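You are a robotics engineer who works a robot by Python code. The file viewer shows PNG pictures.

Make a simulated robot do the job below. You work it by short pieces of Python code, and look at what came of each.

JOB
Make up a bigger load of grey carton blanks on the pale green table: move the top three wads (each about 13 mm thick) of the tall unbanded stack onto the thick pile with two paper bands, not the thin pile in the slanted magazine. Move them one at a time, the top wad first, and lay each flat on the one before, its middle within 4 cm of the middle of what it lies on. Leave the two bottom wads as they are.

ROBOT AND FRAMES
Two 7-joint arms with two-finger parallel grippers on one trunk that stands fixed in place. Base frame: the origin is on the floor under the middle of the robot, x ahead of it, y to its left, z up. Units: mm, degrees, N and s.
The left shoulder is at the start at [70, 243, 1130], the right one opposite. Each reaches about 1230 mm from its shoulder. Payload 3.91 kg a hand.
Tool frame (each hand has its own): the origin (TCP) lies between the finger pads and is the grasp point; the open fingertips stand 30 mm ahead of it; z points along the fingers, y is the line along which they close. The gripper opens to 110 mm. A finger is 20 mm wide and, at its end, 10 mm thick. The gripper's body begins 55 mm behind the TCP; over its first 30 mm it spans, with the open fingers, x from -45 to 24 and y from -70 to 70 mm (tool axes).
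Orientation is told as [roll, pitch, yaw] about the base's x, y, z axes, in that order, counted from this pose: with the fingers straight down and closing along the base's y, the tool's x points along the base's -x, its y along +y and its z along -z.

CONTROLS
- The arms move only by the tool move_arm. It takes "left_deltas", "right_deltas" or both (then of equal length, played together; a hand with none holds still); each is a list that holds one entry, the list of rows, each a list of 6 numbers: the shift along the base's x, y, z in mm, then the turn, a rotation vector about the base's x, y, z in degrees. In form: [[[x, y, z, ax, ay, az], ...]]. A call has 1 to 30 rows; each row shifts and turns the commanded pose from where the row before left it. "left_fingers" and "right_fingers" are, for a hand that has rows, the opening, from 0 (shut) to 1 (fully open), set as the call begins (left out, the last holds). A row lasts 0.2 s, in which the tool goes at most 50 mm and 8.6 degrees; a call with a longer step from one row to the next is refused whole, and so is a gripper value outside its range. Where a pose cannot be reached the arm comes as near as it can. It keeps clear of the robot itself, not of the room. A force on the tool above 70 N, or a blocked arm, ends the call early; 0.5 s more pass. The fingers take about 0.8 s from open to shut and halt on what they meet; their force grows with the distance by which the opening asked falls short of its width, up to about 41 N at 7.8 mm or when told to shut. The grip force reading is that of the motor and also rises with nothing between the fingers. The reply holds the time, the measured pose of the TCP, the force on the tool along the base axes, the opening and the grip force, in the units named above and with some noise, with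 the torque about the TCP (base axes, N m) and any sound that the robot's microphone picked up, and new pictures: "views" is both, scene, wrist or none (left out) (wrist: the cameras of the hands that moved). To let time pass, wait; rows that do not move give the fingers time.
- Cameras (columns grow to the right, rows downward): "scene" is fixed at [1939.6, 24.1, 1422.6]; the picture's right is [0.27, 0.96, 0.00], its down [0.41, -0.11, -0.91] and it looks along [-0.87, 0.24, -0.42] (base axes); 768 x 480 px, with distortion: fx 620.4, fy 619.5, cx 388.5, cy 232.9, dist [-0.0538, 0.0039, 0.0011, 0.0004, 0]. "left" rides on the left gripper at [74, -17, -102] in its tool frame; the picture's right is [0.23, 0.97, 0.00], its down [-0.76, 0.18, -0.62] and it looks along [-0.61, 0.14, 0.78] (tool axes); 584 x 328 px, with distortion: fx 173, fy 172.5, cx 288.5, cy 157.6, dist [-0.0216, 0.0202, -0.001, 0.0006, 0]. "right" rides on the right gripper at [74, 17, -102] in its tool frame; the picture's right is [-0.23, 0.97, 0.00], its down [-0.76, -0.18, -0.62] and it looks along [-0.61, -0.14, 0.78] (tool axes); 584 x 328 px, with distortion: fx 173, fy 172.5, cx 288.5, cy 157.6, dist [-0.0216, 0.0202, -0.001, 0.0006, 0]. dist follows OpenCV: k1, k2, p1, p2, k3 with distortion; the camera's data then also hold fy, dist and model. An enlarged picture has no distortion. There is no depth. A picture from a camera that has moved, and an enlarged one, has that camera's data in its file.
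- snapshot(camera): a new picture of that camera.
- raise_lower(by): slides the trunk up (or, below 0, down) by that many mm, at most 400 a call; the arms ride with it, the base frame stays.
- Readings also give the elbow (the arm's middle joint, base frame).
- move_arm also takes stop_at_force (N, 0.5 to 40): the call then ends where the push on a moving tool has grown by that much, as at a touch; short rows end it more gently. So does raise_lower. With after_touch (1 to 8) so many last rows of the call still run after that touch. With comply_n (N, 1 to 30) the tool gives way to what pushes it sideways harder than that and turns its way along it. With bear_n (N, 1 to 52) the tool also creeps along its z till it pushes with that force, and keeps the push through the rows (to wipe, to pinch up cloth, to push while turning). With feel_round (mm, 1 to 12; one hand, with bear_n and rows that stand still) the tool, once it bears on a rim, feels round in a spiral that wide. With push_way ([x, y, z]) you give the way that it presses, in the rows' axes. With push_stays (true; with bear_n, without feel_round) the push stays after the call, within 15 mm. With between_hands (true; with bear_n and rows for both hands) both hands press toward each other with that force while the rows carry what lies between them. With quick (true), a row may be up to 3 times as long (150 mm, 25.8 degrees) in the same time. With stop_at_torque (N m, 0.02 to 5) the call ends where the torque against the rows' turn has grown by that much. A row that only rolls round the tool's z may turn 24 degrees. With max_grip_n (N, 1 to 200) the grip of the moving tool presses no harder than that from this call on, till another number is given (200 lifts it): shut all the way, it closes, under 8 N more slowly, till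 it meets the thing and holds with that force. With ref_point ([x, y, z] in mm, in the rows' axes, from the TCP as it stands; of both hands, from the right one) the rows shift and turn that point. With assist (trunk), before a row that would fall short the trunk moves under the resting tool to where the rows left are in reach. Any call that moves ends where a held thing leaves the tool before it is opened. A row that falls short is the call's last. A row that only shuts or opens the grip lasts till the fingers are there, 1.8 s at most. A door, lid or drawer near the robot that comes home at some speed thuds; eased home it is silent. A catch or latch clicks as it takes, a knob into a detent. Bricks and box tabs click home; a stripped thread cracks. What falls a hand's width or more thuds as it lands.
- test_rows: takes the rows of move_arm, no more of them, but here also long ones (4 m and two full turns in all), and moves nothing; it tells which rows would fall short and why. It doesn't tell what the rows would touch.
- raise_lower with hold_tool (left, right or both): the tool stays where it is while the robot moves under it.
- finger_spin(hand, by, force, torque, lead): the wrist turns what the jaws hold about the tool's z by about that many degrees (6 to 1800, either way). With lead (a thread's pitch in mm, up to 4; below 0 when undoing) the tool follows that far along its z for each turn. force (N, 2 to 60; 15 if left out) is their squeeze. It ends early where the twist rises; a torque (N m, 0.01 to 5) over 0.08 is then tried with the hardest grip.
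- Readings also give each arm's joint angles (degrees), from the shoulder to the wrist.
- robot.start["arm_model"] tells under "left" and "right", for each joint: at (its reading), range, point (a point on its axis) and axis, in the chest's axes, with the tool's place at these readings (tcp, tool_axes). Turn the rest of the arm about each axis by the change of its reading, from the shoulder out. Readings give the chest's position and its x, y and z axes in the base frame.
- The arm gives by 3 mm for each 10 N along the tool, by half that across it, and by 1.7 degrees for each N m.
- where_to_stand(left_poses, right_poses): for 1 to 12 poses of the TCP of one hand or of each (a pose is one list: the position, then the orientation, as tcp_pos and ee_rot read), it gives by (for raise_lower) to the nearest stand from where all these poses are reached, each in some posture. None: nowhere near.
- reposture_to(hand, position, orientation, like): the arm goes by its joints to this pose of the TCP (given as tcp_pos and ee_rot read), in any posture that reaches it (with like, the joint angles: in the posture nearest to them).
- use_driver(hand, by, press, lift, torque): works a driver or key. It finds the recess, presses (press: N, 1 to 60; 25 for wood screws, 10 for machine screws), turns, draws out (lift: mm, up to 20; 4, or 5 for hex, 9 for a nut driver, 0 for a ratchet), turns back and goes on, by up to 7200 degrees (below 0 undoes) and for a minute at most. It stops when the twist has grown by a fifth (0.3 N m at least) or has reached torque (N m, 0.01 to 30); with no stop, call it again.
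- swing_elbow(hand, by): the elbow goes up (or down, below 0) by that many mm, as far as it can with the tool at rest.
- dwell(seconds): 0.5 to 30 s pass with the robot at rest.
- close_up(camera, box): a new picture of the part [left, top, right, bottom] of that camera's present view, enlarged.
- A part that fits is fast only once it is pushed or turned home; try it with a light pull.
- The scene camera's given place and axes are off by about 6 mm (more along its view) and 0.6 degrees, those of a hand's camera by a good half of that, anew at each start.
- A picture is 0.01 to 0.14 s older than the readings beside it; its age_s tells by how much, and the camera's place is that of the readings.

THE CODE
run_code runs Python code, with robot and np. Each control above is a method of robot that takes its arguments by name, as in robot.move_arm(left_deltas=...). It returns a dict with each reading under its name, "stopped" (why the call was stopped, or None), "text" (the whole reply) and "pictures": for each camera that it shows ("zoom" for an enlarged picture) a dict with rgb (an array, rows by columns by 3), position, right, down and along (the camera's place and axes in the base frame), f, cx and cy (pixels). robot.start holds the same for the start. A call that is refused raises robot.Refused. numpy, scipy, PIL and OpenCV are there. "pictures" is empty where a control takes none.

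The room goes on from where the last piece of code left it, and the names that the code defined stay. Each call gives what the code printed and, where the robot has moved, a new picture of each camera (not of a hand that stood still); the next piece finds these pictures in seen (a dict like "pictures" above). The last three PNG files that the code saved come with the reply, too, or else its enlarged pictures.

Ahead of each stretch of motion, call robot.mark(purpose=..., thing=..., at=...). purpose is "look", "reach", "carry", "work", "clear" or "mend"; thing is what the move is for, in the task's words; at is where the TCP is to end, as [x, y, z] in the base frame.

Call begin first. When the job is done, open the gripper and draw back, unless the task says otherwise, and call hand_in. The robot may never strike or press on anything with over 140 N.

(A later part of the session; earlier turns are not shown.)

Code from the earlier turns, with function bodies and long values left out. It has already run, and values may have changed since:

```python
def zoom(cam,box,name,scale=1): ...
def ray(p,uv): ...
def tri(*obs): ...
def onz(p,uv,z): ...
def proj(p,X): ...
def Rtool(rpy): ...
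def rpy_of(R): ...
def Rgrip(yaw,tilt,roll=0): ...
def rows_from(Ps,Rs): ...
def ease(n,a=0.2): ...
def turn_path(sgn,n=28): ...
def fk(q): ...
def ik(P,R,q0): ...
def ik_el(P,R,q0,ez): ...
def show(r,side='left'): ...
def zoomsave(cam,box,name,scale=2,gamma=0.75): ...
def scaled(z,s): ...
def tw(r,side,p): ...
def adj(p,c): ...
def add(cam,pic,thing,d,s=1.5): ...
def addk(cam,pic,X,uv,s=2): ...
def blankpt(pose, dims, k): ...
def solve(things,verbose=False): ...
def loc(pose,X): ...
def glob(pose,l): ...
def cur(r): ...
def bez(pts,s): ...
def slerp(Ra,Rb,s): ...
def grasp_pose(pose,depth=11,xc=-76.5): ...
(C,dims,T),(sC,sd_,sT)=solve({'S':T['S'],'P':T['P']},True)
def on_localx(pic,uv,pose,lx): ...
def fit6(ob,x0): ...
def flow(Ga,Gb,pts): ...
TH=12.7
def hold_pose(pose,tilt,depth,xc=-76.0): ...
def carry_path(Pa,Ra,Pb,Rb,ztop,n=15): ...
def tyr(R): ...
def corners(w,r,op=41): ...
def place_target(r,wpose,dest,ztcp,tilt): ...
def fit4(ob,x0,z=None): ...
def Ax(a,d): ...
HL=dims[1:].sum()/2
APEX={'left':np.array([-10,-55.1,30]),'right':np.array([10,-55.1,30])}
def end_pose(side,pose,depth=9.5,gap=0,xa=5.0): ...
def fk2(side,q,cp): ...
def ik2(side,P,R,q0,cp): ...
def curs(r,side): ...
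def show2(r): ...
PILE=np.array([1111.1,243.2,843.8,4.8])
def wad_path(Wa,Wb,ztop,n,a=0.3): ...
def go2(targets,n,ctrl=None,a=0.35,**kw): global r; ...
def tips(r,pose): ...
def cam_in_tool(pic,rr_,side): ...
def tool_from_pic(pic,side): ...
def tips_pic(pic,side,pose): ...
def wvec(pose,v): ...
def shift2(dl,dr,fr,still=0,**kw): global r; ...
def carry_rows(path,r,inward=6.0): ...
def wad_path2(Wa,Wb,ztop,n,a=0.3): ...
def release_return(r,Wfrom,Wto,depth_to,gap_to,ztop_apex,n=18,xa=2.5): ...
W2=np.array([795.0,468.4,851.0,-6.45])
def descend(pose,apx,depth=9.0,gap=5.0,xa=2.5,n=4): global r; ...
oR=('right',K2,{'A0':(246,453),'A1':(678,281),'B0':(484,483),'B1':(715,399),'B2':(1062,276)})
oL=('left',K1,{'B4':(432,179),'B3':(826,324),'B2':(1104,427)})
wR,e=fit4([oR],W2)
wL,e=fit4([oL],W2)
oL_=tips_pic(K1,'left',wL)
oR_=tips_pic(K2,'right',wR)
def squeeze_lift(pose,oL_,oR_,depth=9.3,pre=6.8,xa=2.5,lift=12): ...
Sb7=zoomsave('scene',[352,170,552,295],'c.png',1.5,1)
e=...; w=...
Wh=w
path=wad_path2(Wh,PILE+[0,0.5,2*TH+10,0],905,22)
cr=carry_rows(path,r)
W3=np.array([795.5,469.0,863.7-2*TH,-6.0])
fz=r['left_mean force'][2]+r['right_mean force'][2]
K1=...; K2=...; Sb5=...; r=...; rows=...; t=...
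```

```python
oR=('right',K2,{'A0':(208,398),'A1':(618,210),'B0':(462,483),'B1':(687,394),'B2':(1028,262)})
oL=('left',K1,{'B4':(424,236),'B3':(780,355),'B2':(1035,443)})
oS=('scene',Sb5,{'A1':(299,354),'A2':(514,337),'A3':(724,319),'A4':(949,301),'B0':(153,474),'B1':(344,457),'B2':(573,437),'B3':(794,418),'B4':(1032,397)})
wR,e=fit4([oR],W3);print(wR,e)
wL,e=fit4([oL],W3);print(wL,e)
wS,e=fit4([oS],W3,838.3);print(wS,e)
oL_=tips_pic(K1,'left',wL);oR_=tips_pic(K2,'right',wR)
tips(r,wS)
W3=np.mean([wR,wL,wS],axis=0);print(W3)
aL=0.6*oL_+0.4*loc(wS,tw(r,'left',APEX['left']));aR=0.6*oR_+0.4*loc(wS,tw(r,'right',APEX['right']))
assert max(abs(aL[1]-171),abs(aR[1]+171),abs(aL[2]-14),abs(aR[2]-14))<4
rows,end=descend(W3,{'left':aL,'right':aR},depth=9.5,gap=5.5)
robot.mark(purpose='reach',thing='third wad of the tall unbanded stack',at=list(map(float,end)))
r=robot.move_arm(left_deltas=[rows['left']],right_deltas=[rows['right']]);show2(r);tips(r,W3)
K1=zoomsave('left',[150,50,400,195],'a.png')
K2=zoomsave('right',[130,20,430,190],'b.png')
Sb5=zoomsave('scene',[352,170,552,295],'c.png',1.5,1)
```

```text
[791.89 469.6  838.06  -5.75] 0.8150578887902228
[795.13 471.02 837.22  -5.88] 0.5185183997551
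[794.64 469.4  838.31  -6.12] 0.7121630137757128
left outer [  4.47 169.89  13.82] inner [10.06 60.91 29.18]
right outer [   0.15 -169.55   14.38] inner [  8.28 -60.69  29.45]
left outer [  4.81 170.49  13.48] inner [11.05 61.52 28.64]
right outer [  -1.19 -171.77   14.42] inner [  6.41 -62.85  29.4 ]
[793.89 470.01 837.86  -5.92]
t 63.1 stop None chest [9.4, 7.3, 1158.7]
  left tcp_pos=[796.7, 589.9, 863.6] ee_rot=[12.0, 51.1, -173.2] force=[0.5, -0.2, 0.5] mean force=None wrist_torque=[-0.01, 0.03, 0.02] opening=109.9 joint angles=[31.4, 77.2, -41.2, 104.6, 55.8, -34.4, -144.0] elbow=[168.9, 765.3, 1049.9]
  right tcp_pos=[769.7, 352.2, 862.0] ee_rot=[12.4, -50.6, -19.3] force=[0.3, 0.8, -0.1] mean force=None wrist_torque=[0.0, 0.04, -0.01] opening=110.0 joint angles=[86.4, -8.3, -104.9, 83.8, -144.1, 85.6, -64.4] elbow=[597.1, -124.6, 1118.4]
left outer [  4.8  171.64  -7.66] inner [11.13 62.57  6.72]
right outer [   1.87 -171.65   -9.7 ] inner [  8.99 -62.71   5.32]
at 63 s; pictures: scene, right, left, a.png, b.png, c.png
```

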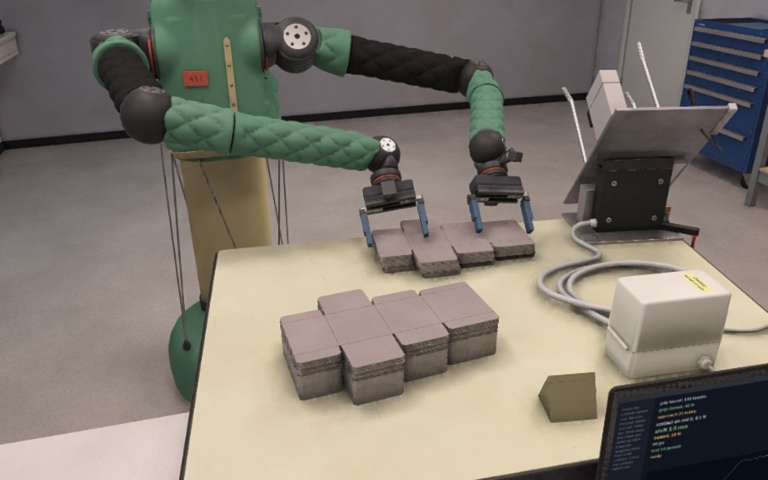

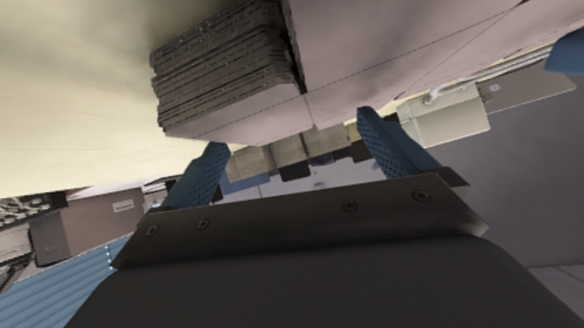

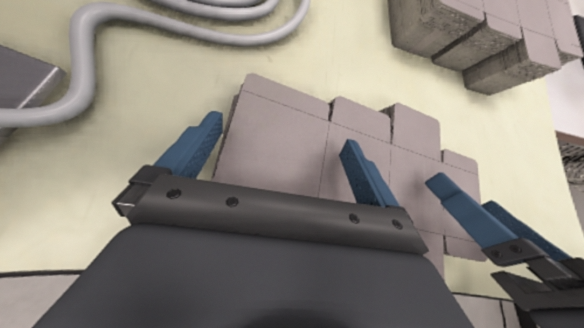

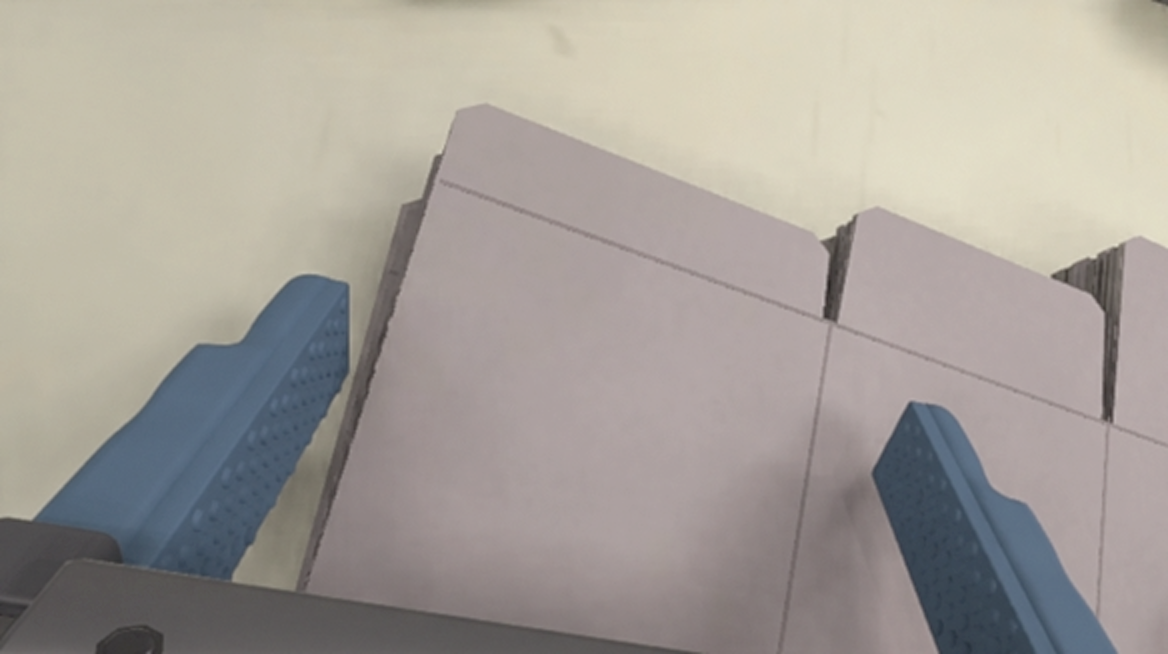

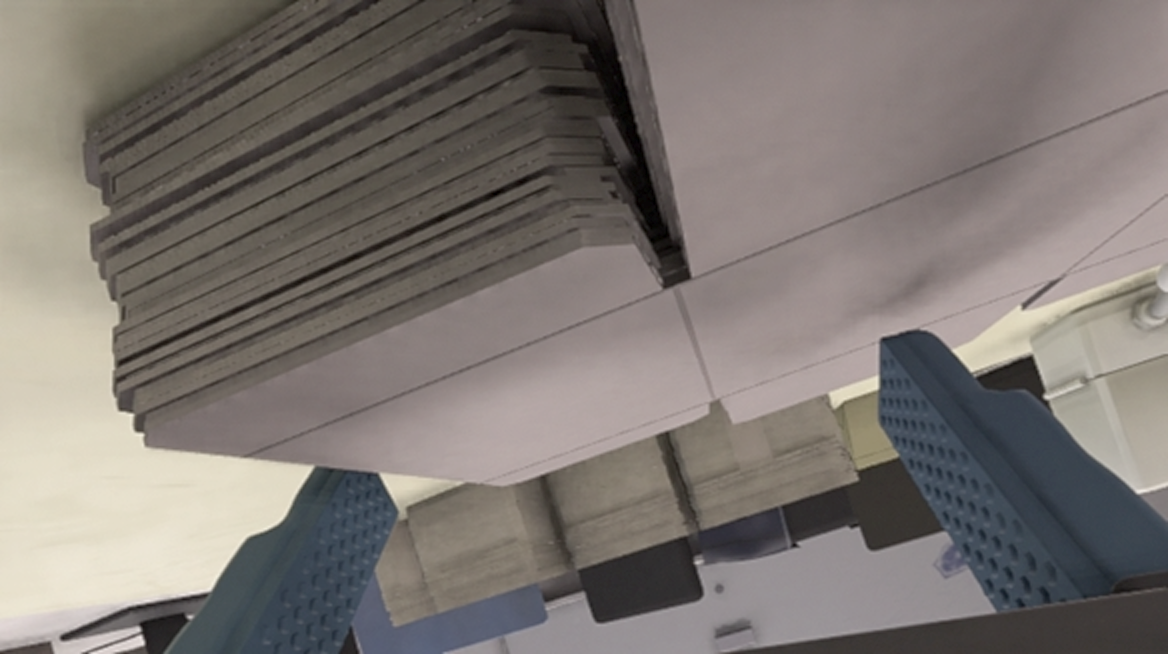

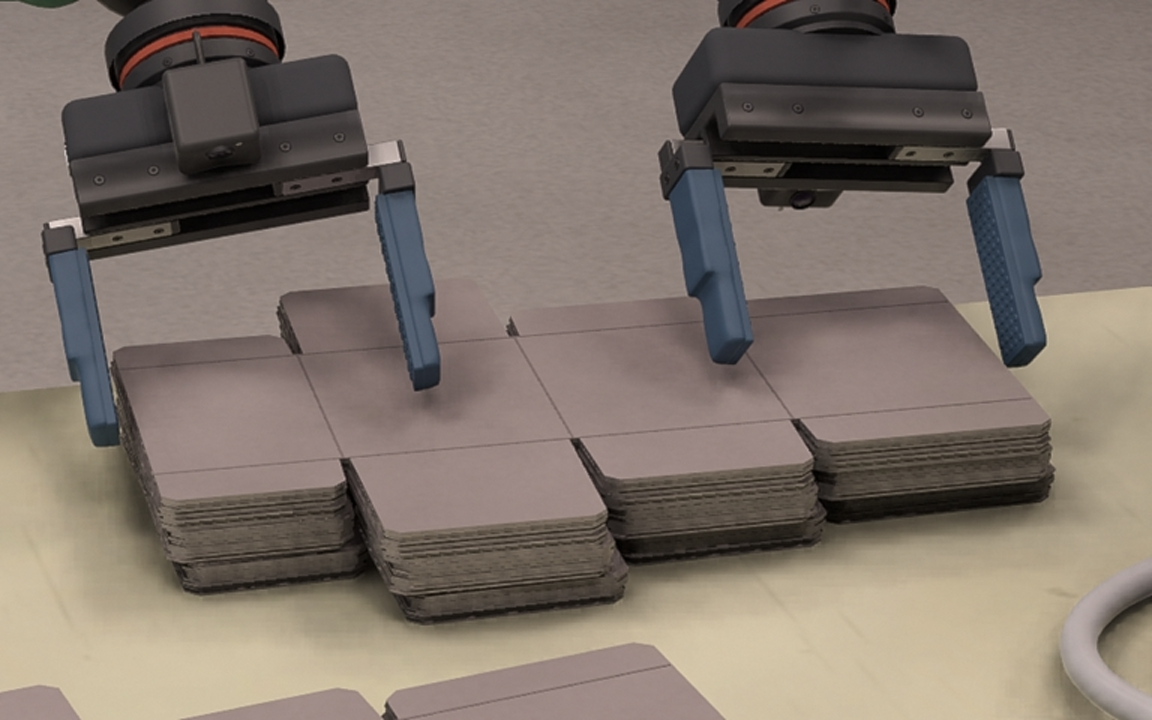

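```python
oR=('right',K2,{'A0':(244,456),'A1':(676,284),'B0':(484,484),'B1':(714,400),'B2':(1062,277)})
oL=('left',K1,{'B4':(439,180),'B3':(832,322),'B2':(1109,423)})
wR,e=fit4([oR],W3);print(wR,e)
wL,e=fit4([oL],W3);print(wL,e)
oL_=tips_pic(K1,'left',wL);oR_=tips_pic(K2,'right',wR)
assert 6<-oL_[2]<11.5 and 6<-oR_[2]<11.5
rows=squeeze_lift(W3,oL_,oR_,lift=14)
robot.mark(purpose='carry',thing='third wad of the tall unbanded stack',at=list(map(float,curs(r,'left')[0]+np.array(rows['left'])[:,:3].sum(0))))
r=robot.move_arm(left_deltas=[rows['left']],right_deltas=[rows['right']]);show2(r)
K5=zoomsave('left',[150,50,400,195],'a.png')
K6=zoomsave('right',[130,20,430,190],'b.png')
Sb7=zoomsave('scene',[352,170,552,295],'c.png',1.5,1)
```

```text
[793.66 469.31 837.43  -5.83] 1.1460085508501143
[794.82 469.7  837.32  -5.88] 0.3087725063837677
left outer [  2.68 171.11  -7.78] inner [ 9.2  62.05  6.61]
right outer [   2.82 -170.26   -8.91] inner [  9.95 -61.33   6.19]
t 65.1 stop None chest [9.6, 7.7, 1158.7]
  left tcp_pos=[794.5, 585.2, 875.1] ee_rot=[10.1, 50.8, -173.6] force=[3.0, 24.4, -2.3] mean force=None wrist_torque=[0.69, -0.02, 0.3] opening=110.0 joint angles=[32.1, 77.4, -40.9, 105.9, 54.0, -37.0, -142.2] elbow=[169.2, 764.1, 1051.7]
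  right tcp_pos=[772.7, 357.5, 873.2] ee_rot=[11.2, -50.8, -19.0] force=[-2.3, -23.7, -2.1] mean force=None wrist_torque=[-0.56, 0.13, -0.16] opening=110.1 joint angles=[87.2, -9.1, -104.5, 82.7, -142.9, 86.5, -65.2] elbow=[596.5, -122.5, 1123.5]
at 65 s; pictures: scene, right, left, a.png, b.png, c.png
```

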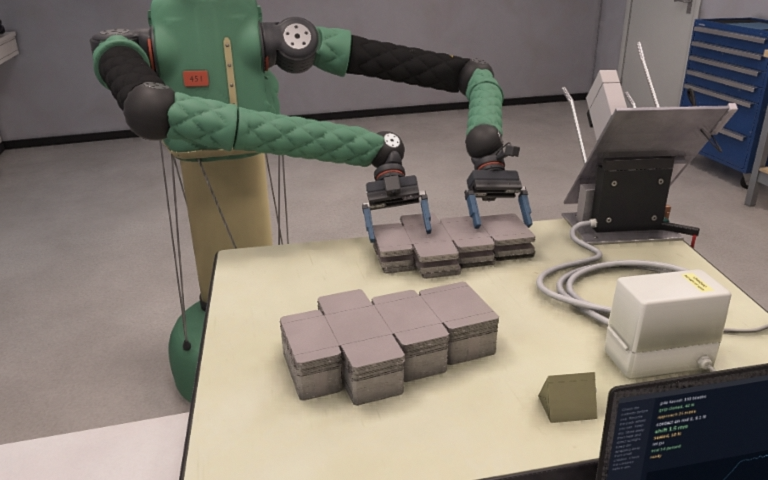

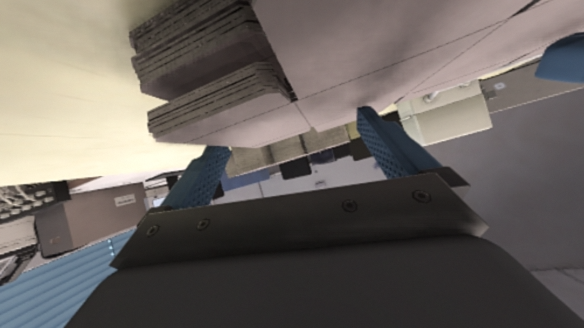

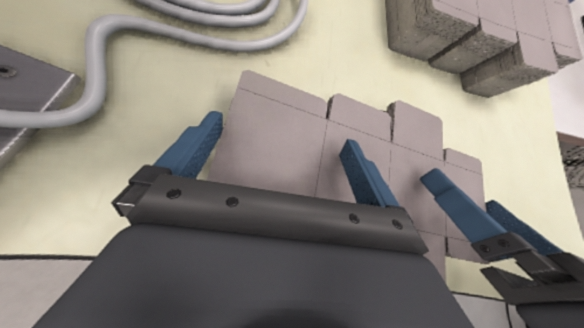

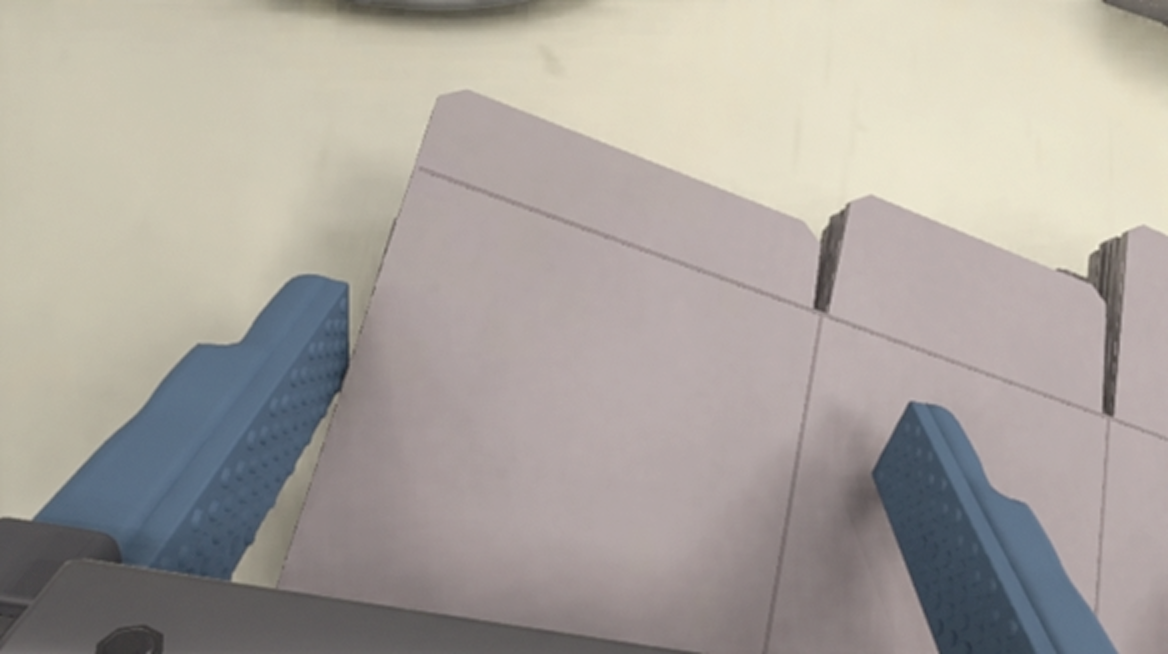

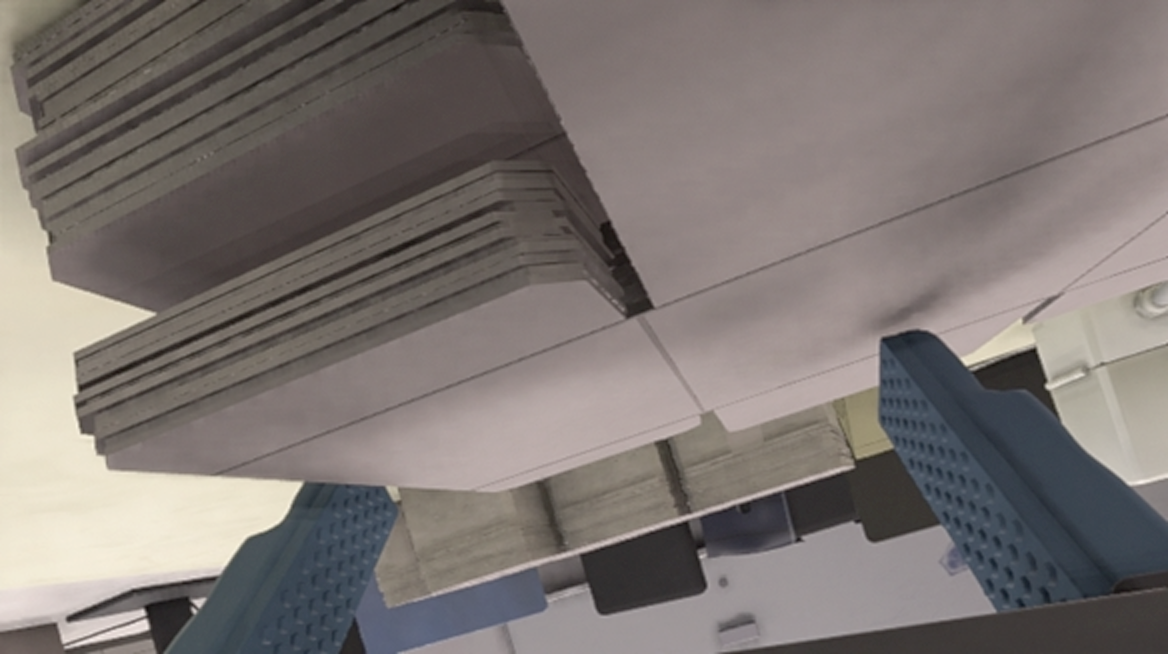

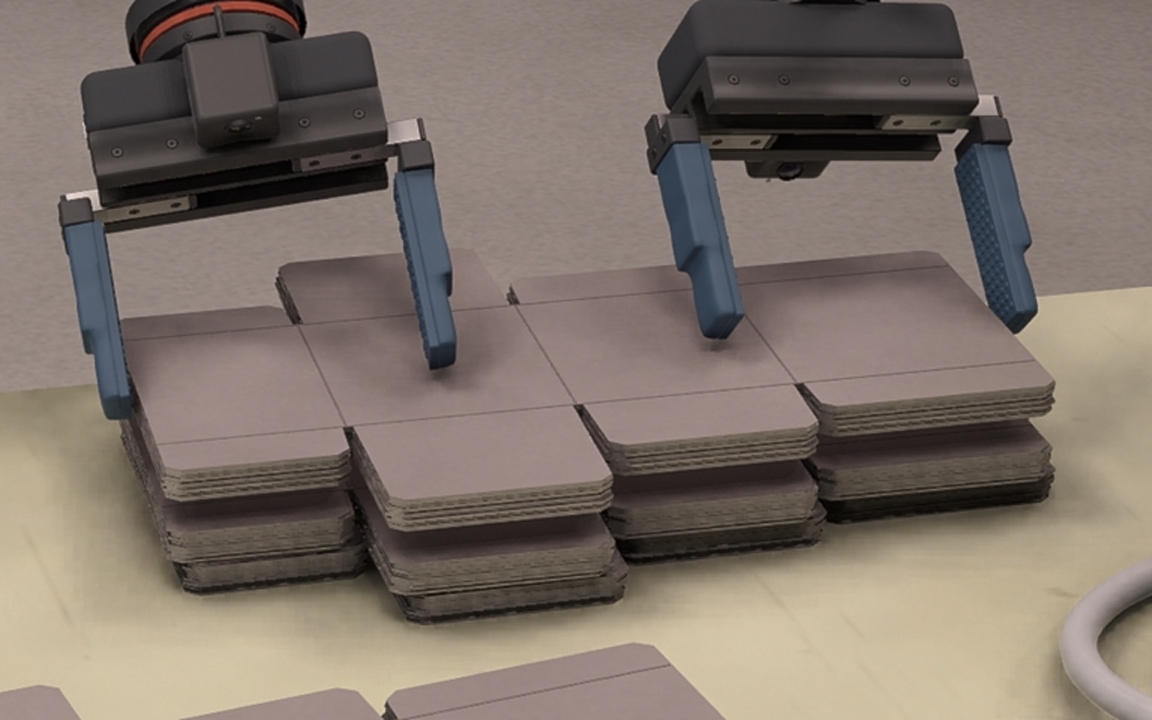

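```python
w,e=fit4([('scene',Sb7,{'A1':(300,324),'A2':(516,304),'B0':(157,445),'B1':(348,426),'B2':(578,404),'B3':(799,382),'B4':(1038,359),'A4':(949,266)})],W3,851.3);print(w,e)
Wh=w.copy();Wh[3]=-5.7
path=wad_path2(Wh,PILE+[0,0,3*TH+10,0],922,22)
print(np.array(path).round(0).tolist())
assert all(p[2]>899 for p in path if 880<p[0]<1080)
cr=carry_rows(path,r)
for side,sg in (('left',-1),('right',1)):
    for row in cr[side]: row[1]+=sg*1.2/len(cr[side])
t=robot.test_rows(left_deltas=[cr['left']],right_deltas=[cr['right']])['text'];print(t)
if 'every row is in reach' in t:
    robot.mark(purpose='carry',thing='third wad, onto the second on the banded pile',at=list(map(float,curs(r,'left')[0]+np.array(cr['left'])[:,:3].sum(0))))
    r=robot.move_arm(left_deltas=[cr['left']],right_deltas=[cr['right']]);show2(r)
    K8=zoomsave('right',[130,20,430,190],'b.png')
    Sp1=zoomsave('scene',[265,245,513,410],'c.png',1.5,1)
```

```text
[793.74 470.55 851.35  -5.09] 1.4223758467388559
[[794.0, 471.0, 851.0, -6.0], [794.0, 470.0, 853.0, -6.0], [796.0, 469.0, 859.0, -6.0], [800.0, 466.0, 868.0, -5.0], [808.0, 460.0, 878.0, -5.0], [821.0, 451.0, 887.0, -5.0], [838.0, 439.0, 896.0, -4.0], [859.0, 424.0, 903.0, -4.0], [880.0, 408.0, 908.0, -3.0], [902.0, 393.0, 911.0, -2.0], [924.0, 377.0, 914.0, -1.0], [946.0, 362.0, 915.0, -1.0], [968.0, 346.0, 916.0, 0.0], [990.0, 330.0, 916.0, 1.0], [1012.0, 314.0, 916.0, 2.0], [1034.0, 299.0, 915.0, 2.0], [1055.0, 283.0, 912.0, 3.0], [1073.0, 270.0, 910.0, 4.0], [1088.0, 260.0, 906.0, 4.0], [1099.0, 252.0, 902.0, 4.0], [1106.0, 247.0, 898.0, 5.0], [1110.0, 244.0, 894.0, 5.0], [1111.0, 243.0, 892.0, 5.0]]
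every row is in reach
t 69.9 stop None chest [14.9, 3.5, 1158.1]
  left tcp_pos=[1092.0, 355.8, 916.3] ee_rot=[10.7, 50.7, -162.8] force=[-1.0, 22.1, -2.7] mean force=None wrist_torque=[0.56, 0.08, 0.25] opening=110.0 joint angles=[59.6, 35.3, -48.3, 74.5, 31.8, -58.4, -136.7] elbow=[473.7, 531.4, 950.2]
  right tcp_pos=[1110.9, 126.7, 915.5] ee_rot=[11.3, -50.7, -8.9] force=[2.3, -20.9, -2.5] mean force=None wrist_torque=[-0.54, -0.03, -0.22] opening=110.1 joint angles=[88.7, 4.4, -102.5, 55.8, -132.7, 48.3, -101.9] elbow=[612.4, -246.3, 1142.8]
at 70 s; pictures: scene, right, left, b.png, c.png
```

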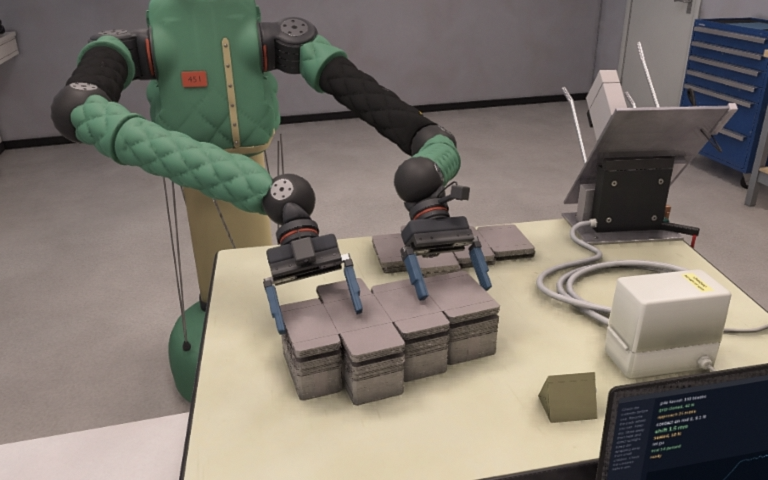

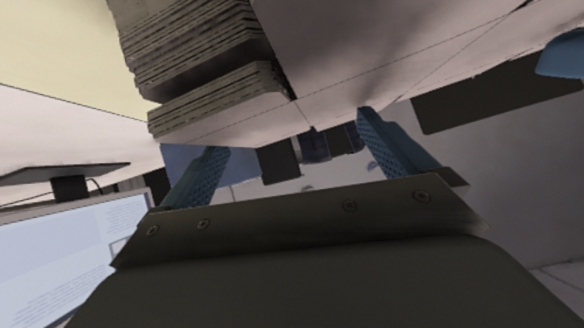

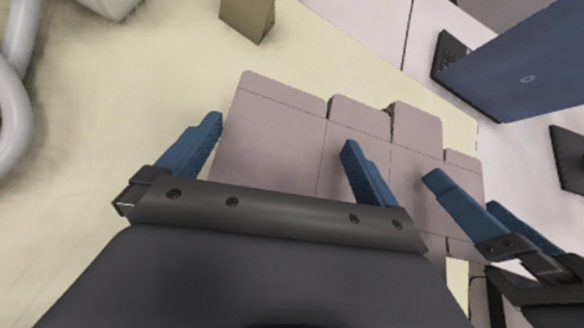

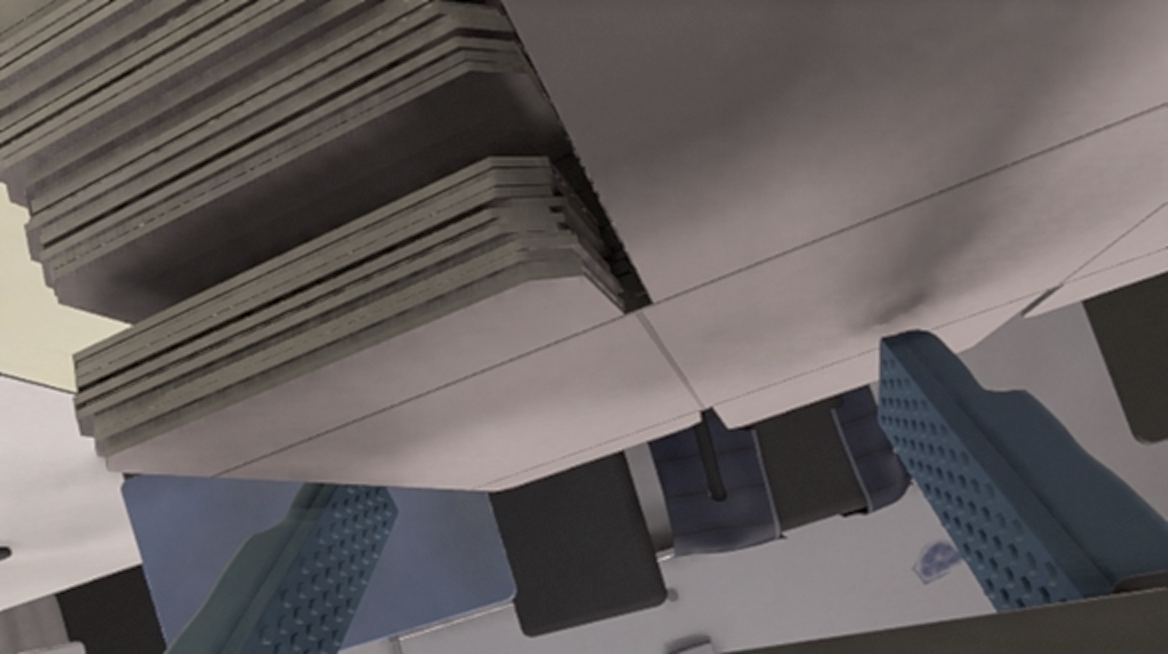

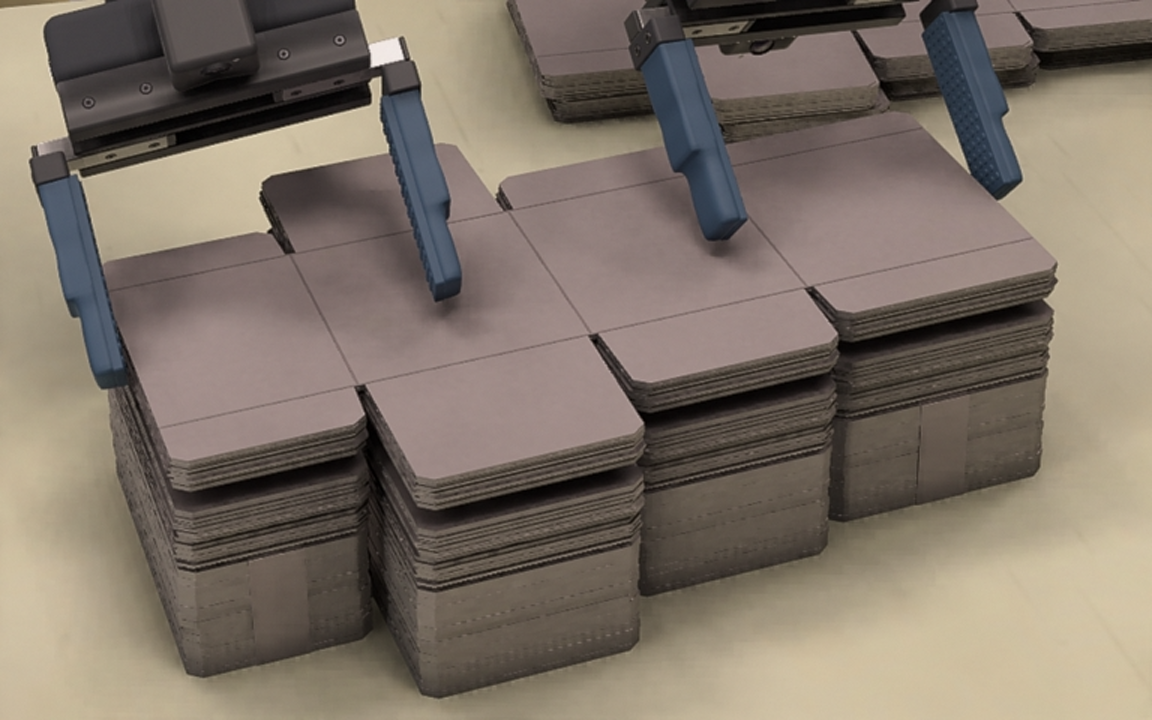

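```python
robot.mark(purpose='carry',thing='third wad, onto the second on the banded pile',at=[1092,356,906])
shift2((0,-0.3,-10.3),(0,-0.3,-10.3),[0.3,0.35,0.25,0.1],still=2)
fz=r['left_mean force'][2]+r['right_mean force'][2];print('fz',fz)
if fz>-3.2:
    rows={}
    for side,sg in (('left',1),('right',-1)):
        Pc=curs(r,side)[0]+wvec(PILE,(0,-sg*5.5,0))
        P1=Pc+wvec(PILE,(0,sg*6,-0.5));P2=Pc+wvec(PILE,(0,sg*12,0))
        Pb=P2+np.array([-200,sg*20,140])
        Ps=[Pc,P1]+bez([P2,P2+wvec(PILE,(0,sg*12,90)),Pb],ease(11,0.35))
        rows[side]=rows_from(Ps,[np.eye(3)]*len(Ps))
        if side=='left': end=Pb
    t=robot.test_rows(left_deltas=[rows['left']],right_deltas=[rows['right']])['text'];print(t)
    if 'every row is in reach' in t:
        robot.mark(purpose='clear',thing='third wad, laid on the banded pile',at=list(map(float,end)))
        r=robot.move_arm(left_deltas=[rows['left']],right_deltas=[rows['right']]);show2(r)
        F1=zoomsave('scene',[265,245,513,410],'a.png',1.5,1)
        F2=zoomsave('scene',[352,170,552,295],'b.png',1.5,1)
        F3=zoomsave('left',[190,0,450,150],'c.png')
```

```text
t 71.1 stop None chest [15.7, 3.4, 1159.1]
  left tcp_pos=[1092.5, 354.3, 906.9] ee_rot=[10.2, 50.8, -163.1] force=[-1.2, 23.0, -0.7] mean force=[-0.86, 22.42, -0.06] wrist_torque=[0.73, 0.06, 0.25] opening=110.0 joint angles=[59.2, 35.1, -48.5, 74.1, 31.3, -57.8, -136.6] elbow=[474.1, 532.4, 946.1]
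  right tcp_pos=[1113.1, 127.0, 905.8] ee_rot=[11.2, -50.7, -8.7] force=[0.8, -21.1, 0.4] mean force=[1.62, -21.19, -0.33] wrist_torque=[-0.61, -0.13, -0.17] opening=110.1 joint angles=[88.1, 4.1, -102.7, 55.0, -133.1, 47.8, -101.8] elbow=[610.2, -243.3, 1136.6]
   left_mean force: [-0.86, 22.42, -0.06]
   right_mean force: [1.62, -21.19, -0.33]
fz -0.39
every row is in reach
t 74.1 stop None chest [11.2, 3.2, 1159.1]
  left tcp_pos=[892.1, 378.4, 1048.2] ee_rot=[12.5, 50.8, -162.3] force=[0.3, -0.7, -0.1] mean force=None wrist_torque=[-0.02, -0.02, 0.01] opening=109.9 joint angles=[54.9, 52.8, -41.3, 107.9, 39.6, -74.5, -128.0] elbow=[369.6, 658.3, 983.6]
  right tcp_pos=[907.3, 102.8, 1046.1] ee_rot=[13.1, -50.6, -9.5] force=[-0.6, -0.3, 0.5] mean force=None wrist_torque=[-0.01, -0.05, 0.01] opening=110.0 joint angles=[98.0, 19.7, -98.6, 96.0, -135.3, 68.6, -87.7] elbow=[586.5, -389.7, 1225.4]
at 74 s; pictures: scene, right, left, a.png, b.png, c.png
```

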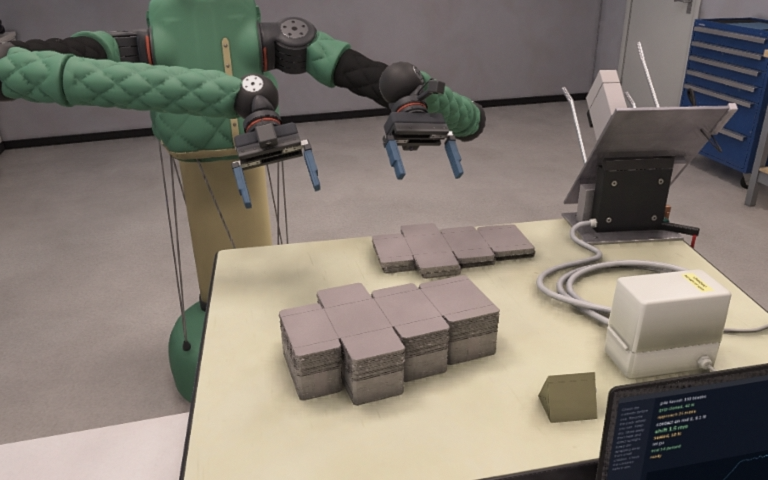

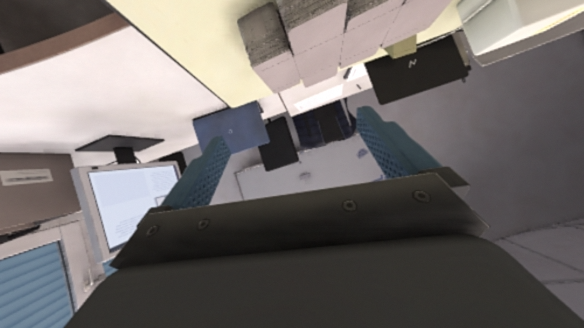

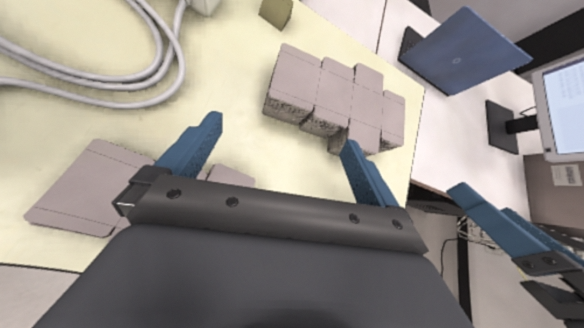

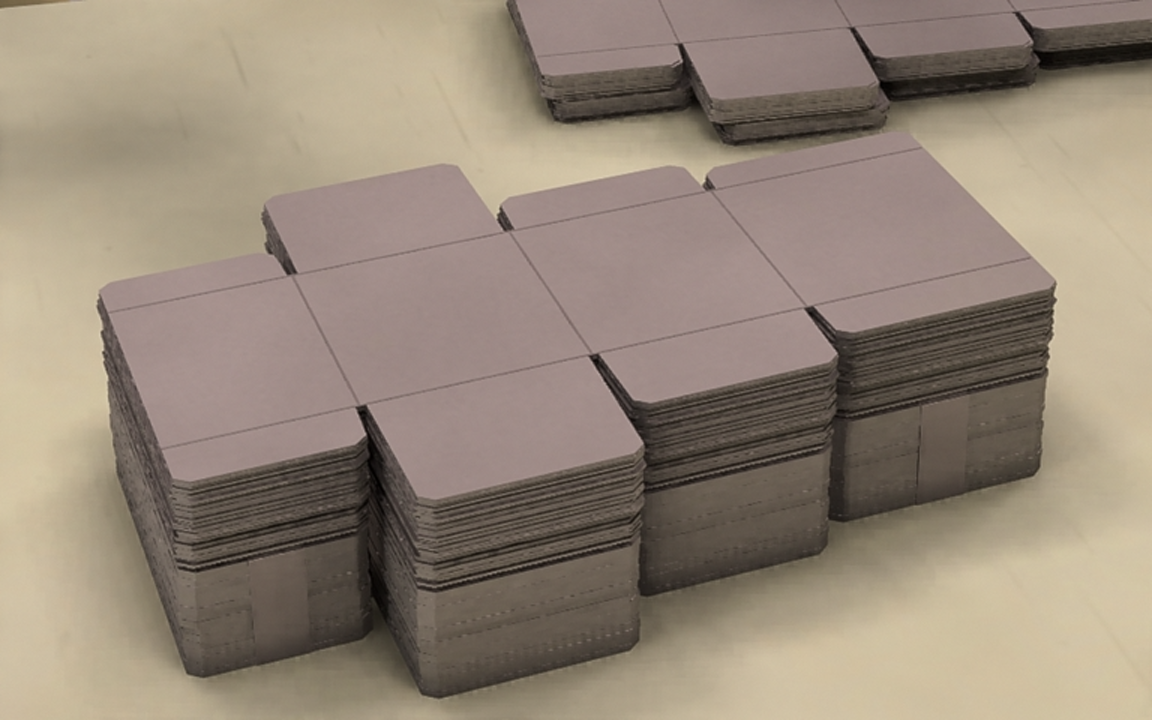

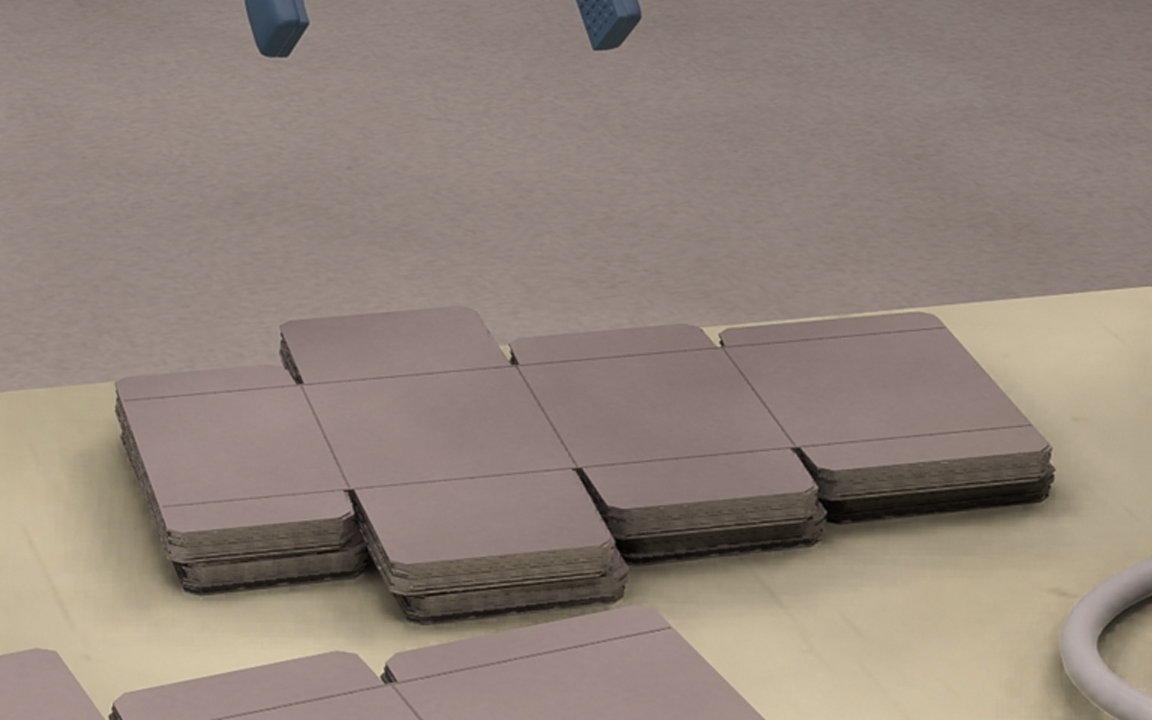

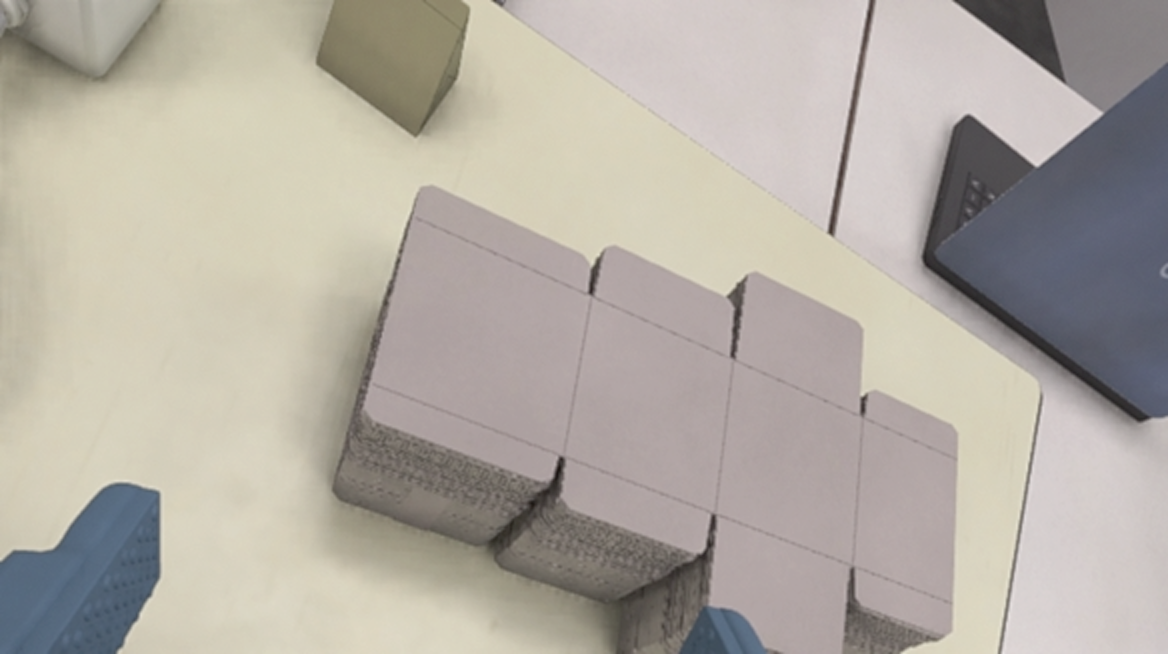

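```python
o1=('scene',F1,{'A0':(108,313),'A1':(293,274),'A2':(510,231),'A3':(715,189),'A4':(921,148),'B0':(162,450),'B1':(361,405),'B2':(593,354),'B3':(810,307),'B4':(1031,258)})
o2=('left',F3,{'A4':(372,385),'A3':(562,457),'A2':(715,515),'A1':(853,568),'A0':(951,603),'B4':(415,218),'B3':(592,294),'B2':(734,358),'B1':(863,415),'B0':(957,457)})
w,e=fit4([o1,o2],PILE+[0,0,38,0]);print('top of load',w,e,'offset from pile',w-PILE)
w,e=fit4([('scene',F2,{'A0':(124,401),'A1':(302,384),'A2':(515,365),'A3':(723,347),'A4':(945,328),'B0':(163,507),'B1':(351,489),'B2':(578,468),'B3':(797,447),'B4':(1032,425)})],W3-[0,0,12.7,0]);print('top of what is left',w,e)
print('bottom wads, pixel shift',flow(Sb7,F2,[(190,590),(410,620),(620,595),(815,540),(1045,495),(400,590)]))
```

```text
top of load [1111.02  243.17  883.13    4.97] 1.3238247192900574 offset from pile [-0.08 -0.03 39.33  0.17]
top of what is left [793.77 471.33 825.18  -5.2 ] 0.5047368521174616
bottom wads, pixel shift [[-0.08 -0.08]
 [-0.1   0.03]
 [-0.35 -0.14]
 [-0.2  -0.3 ]
 [-0.18  0.06]
 [-0.17 -0.06]]
at 74 s; pictures: none, as the robot has not moved
```

Request:
hand_in()

```text
Handed in.
```

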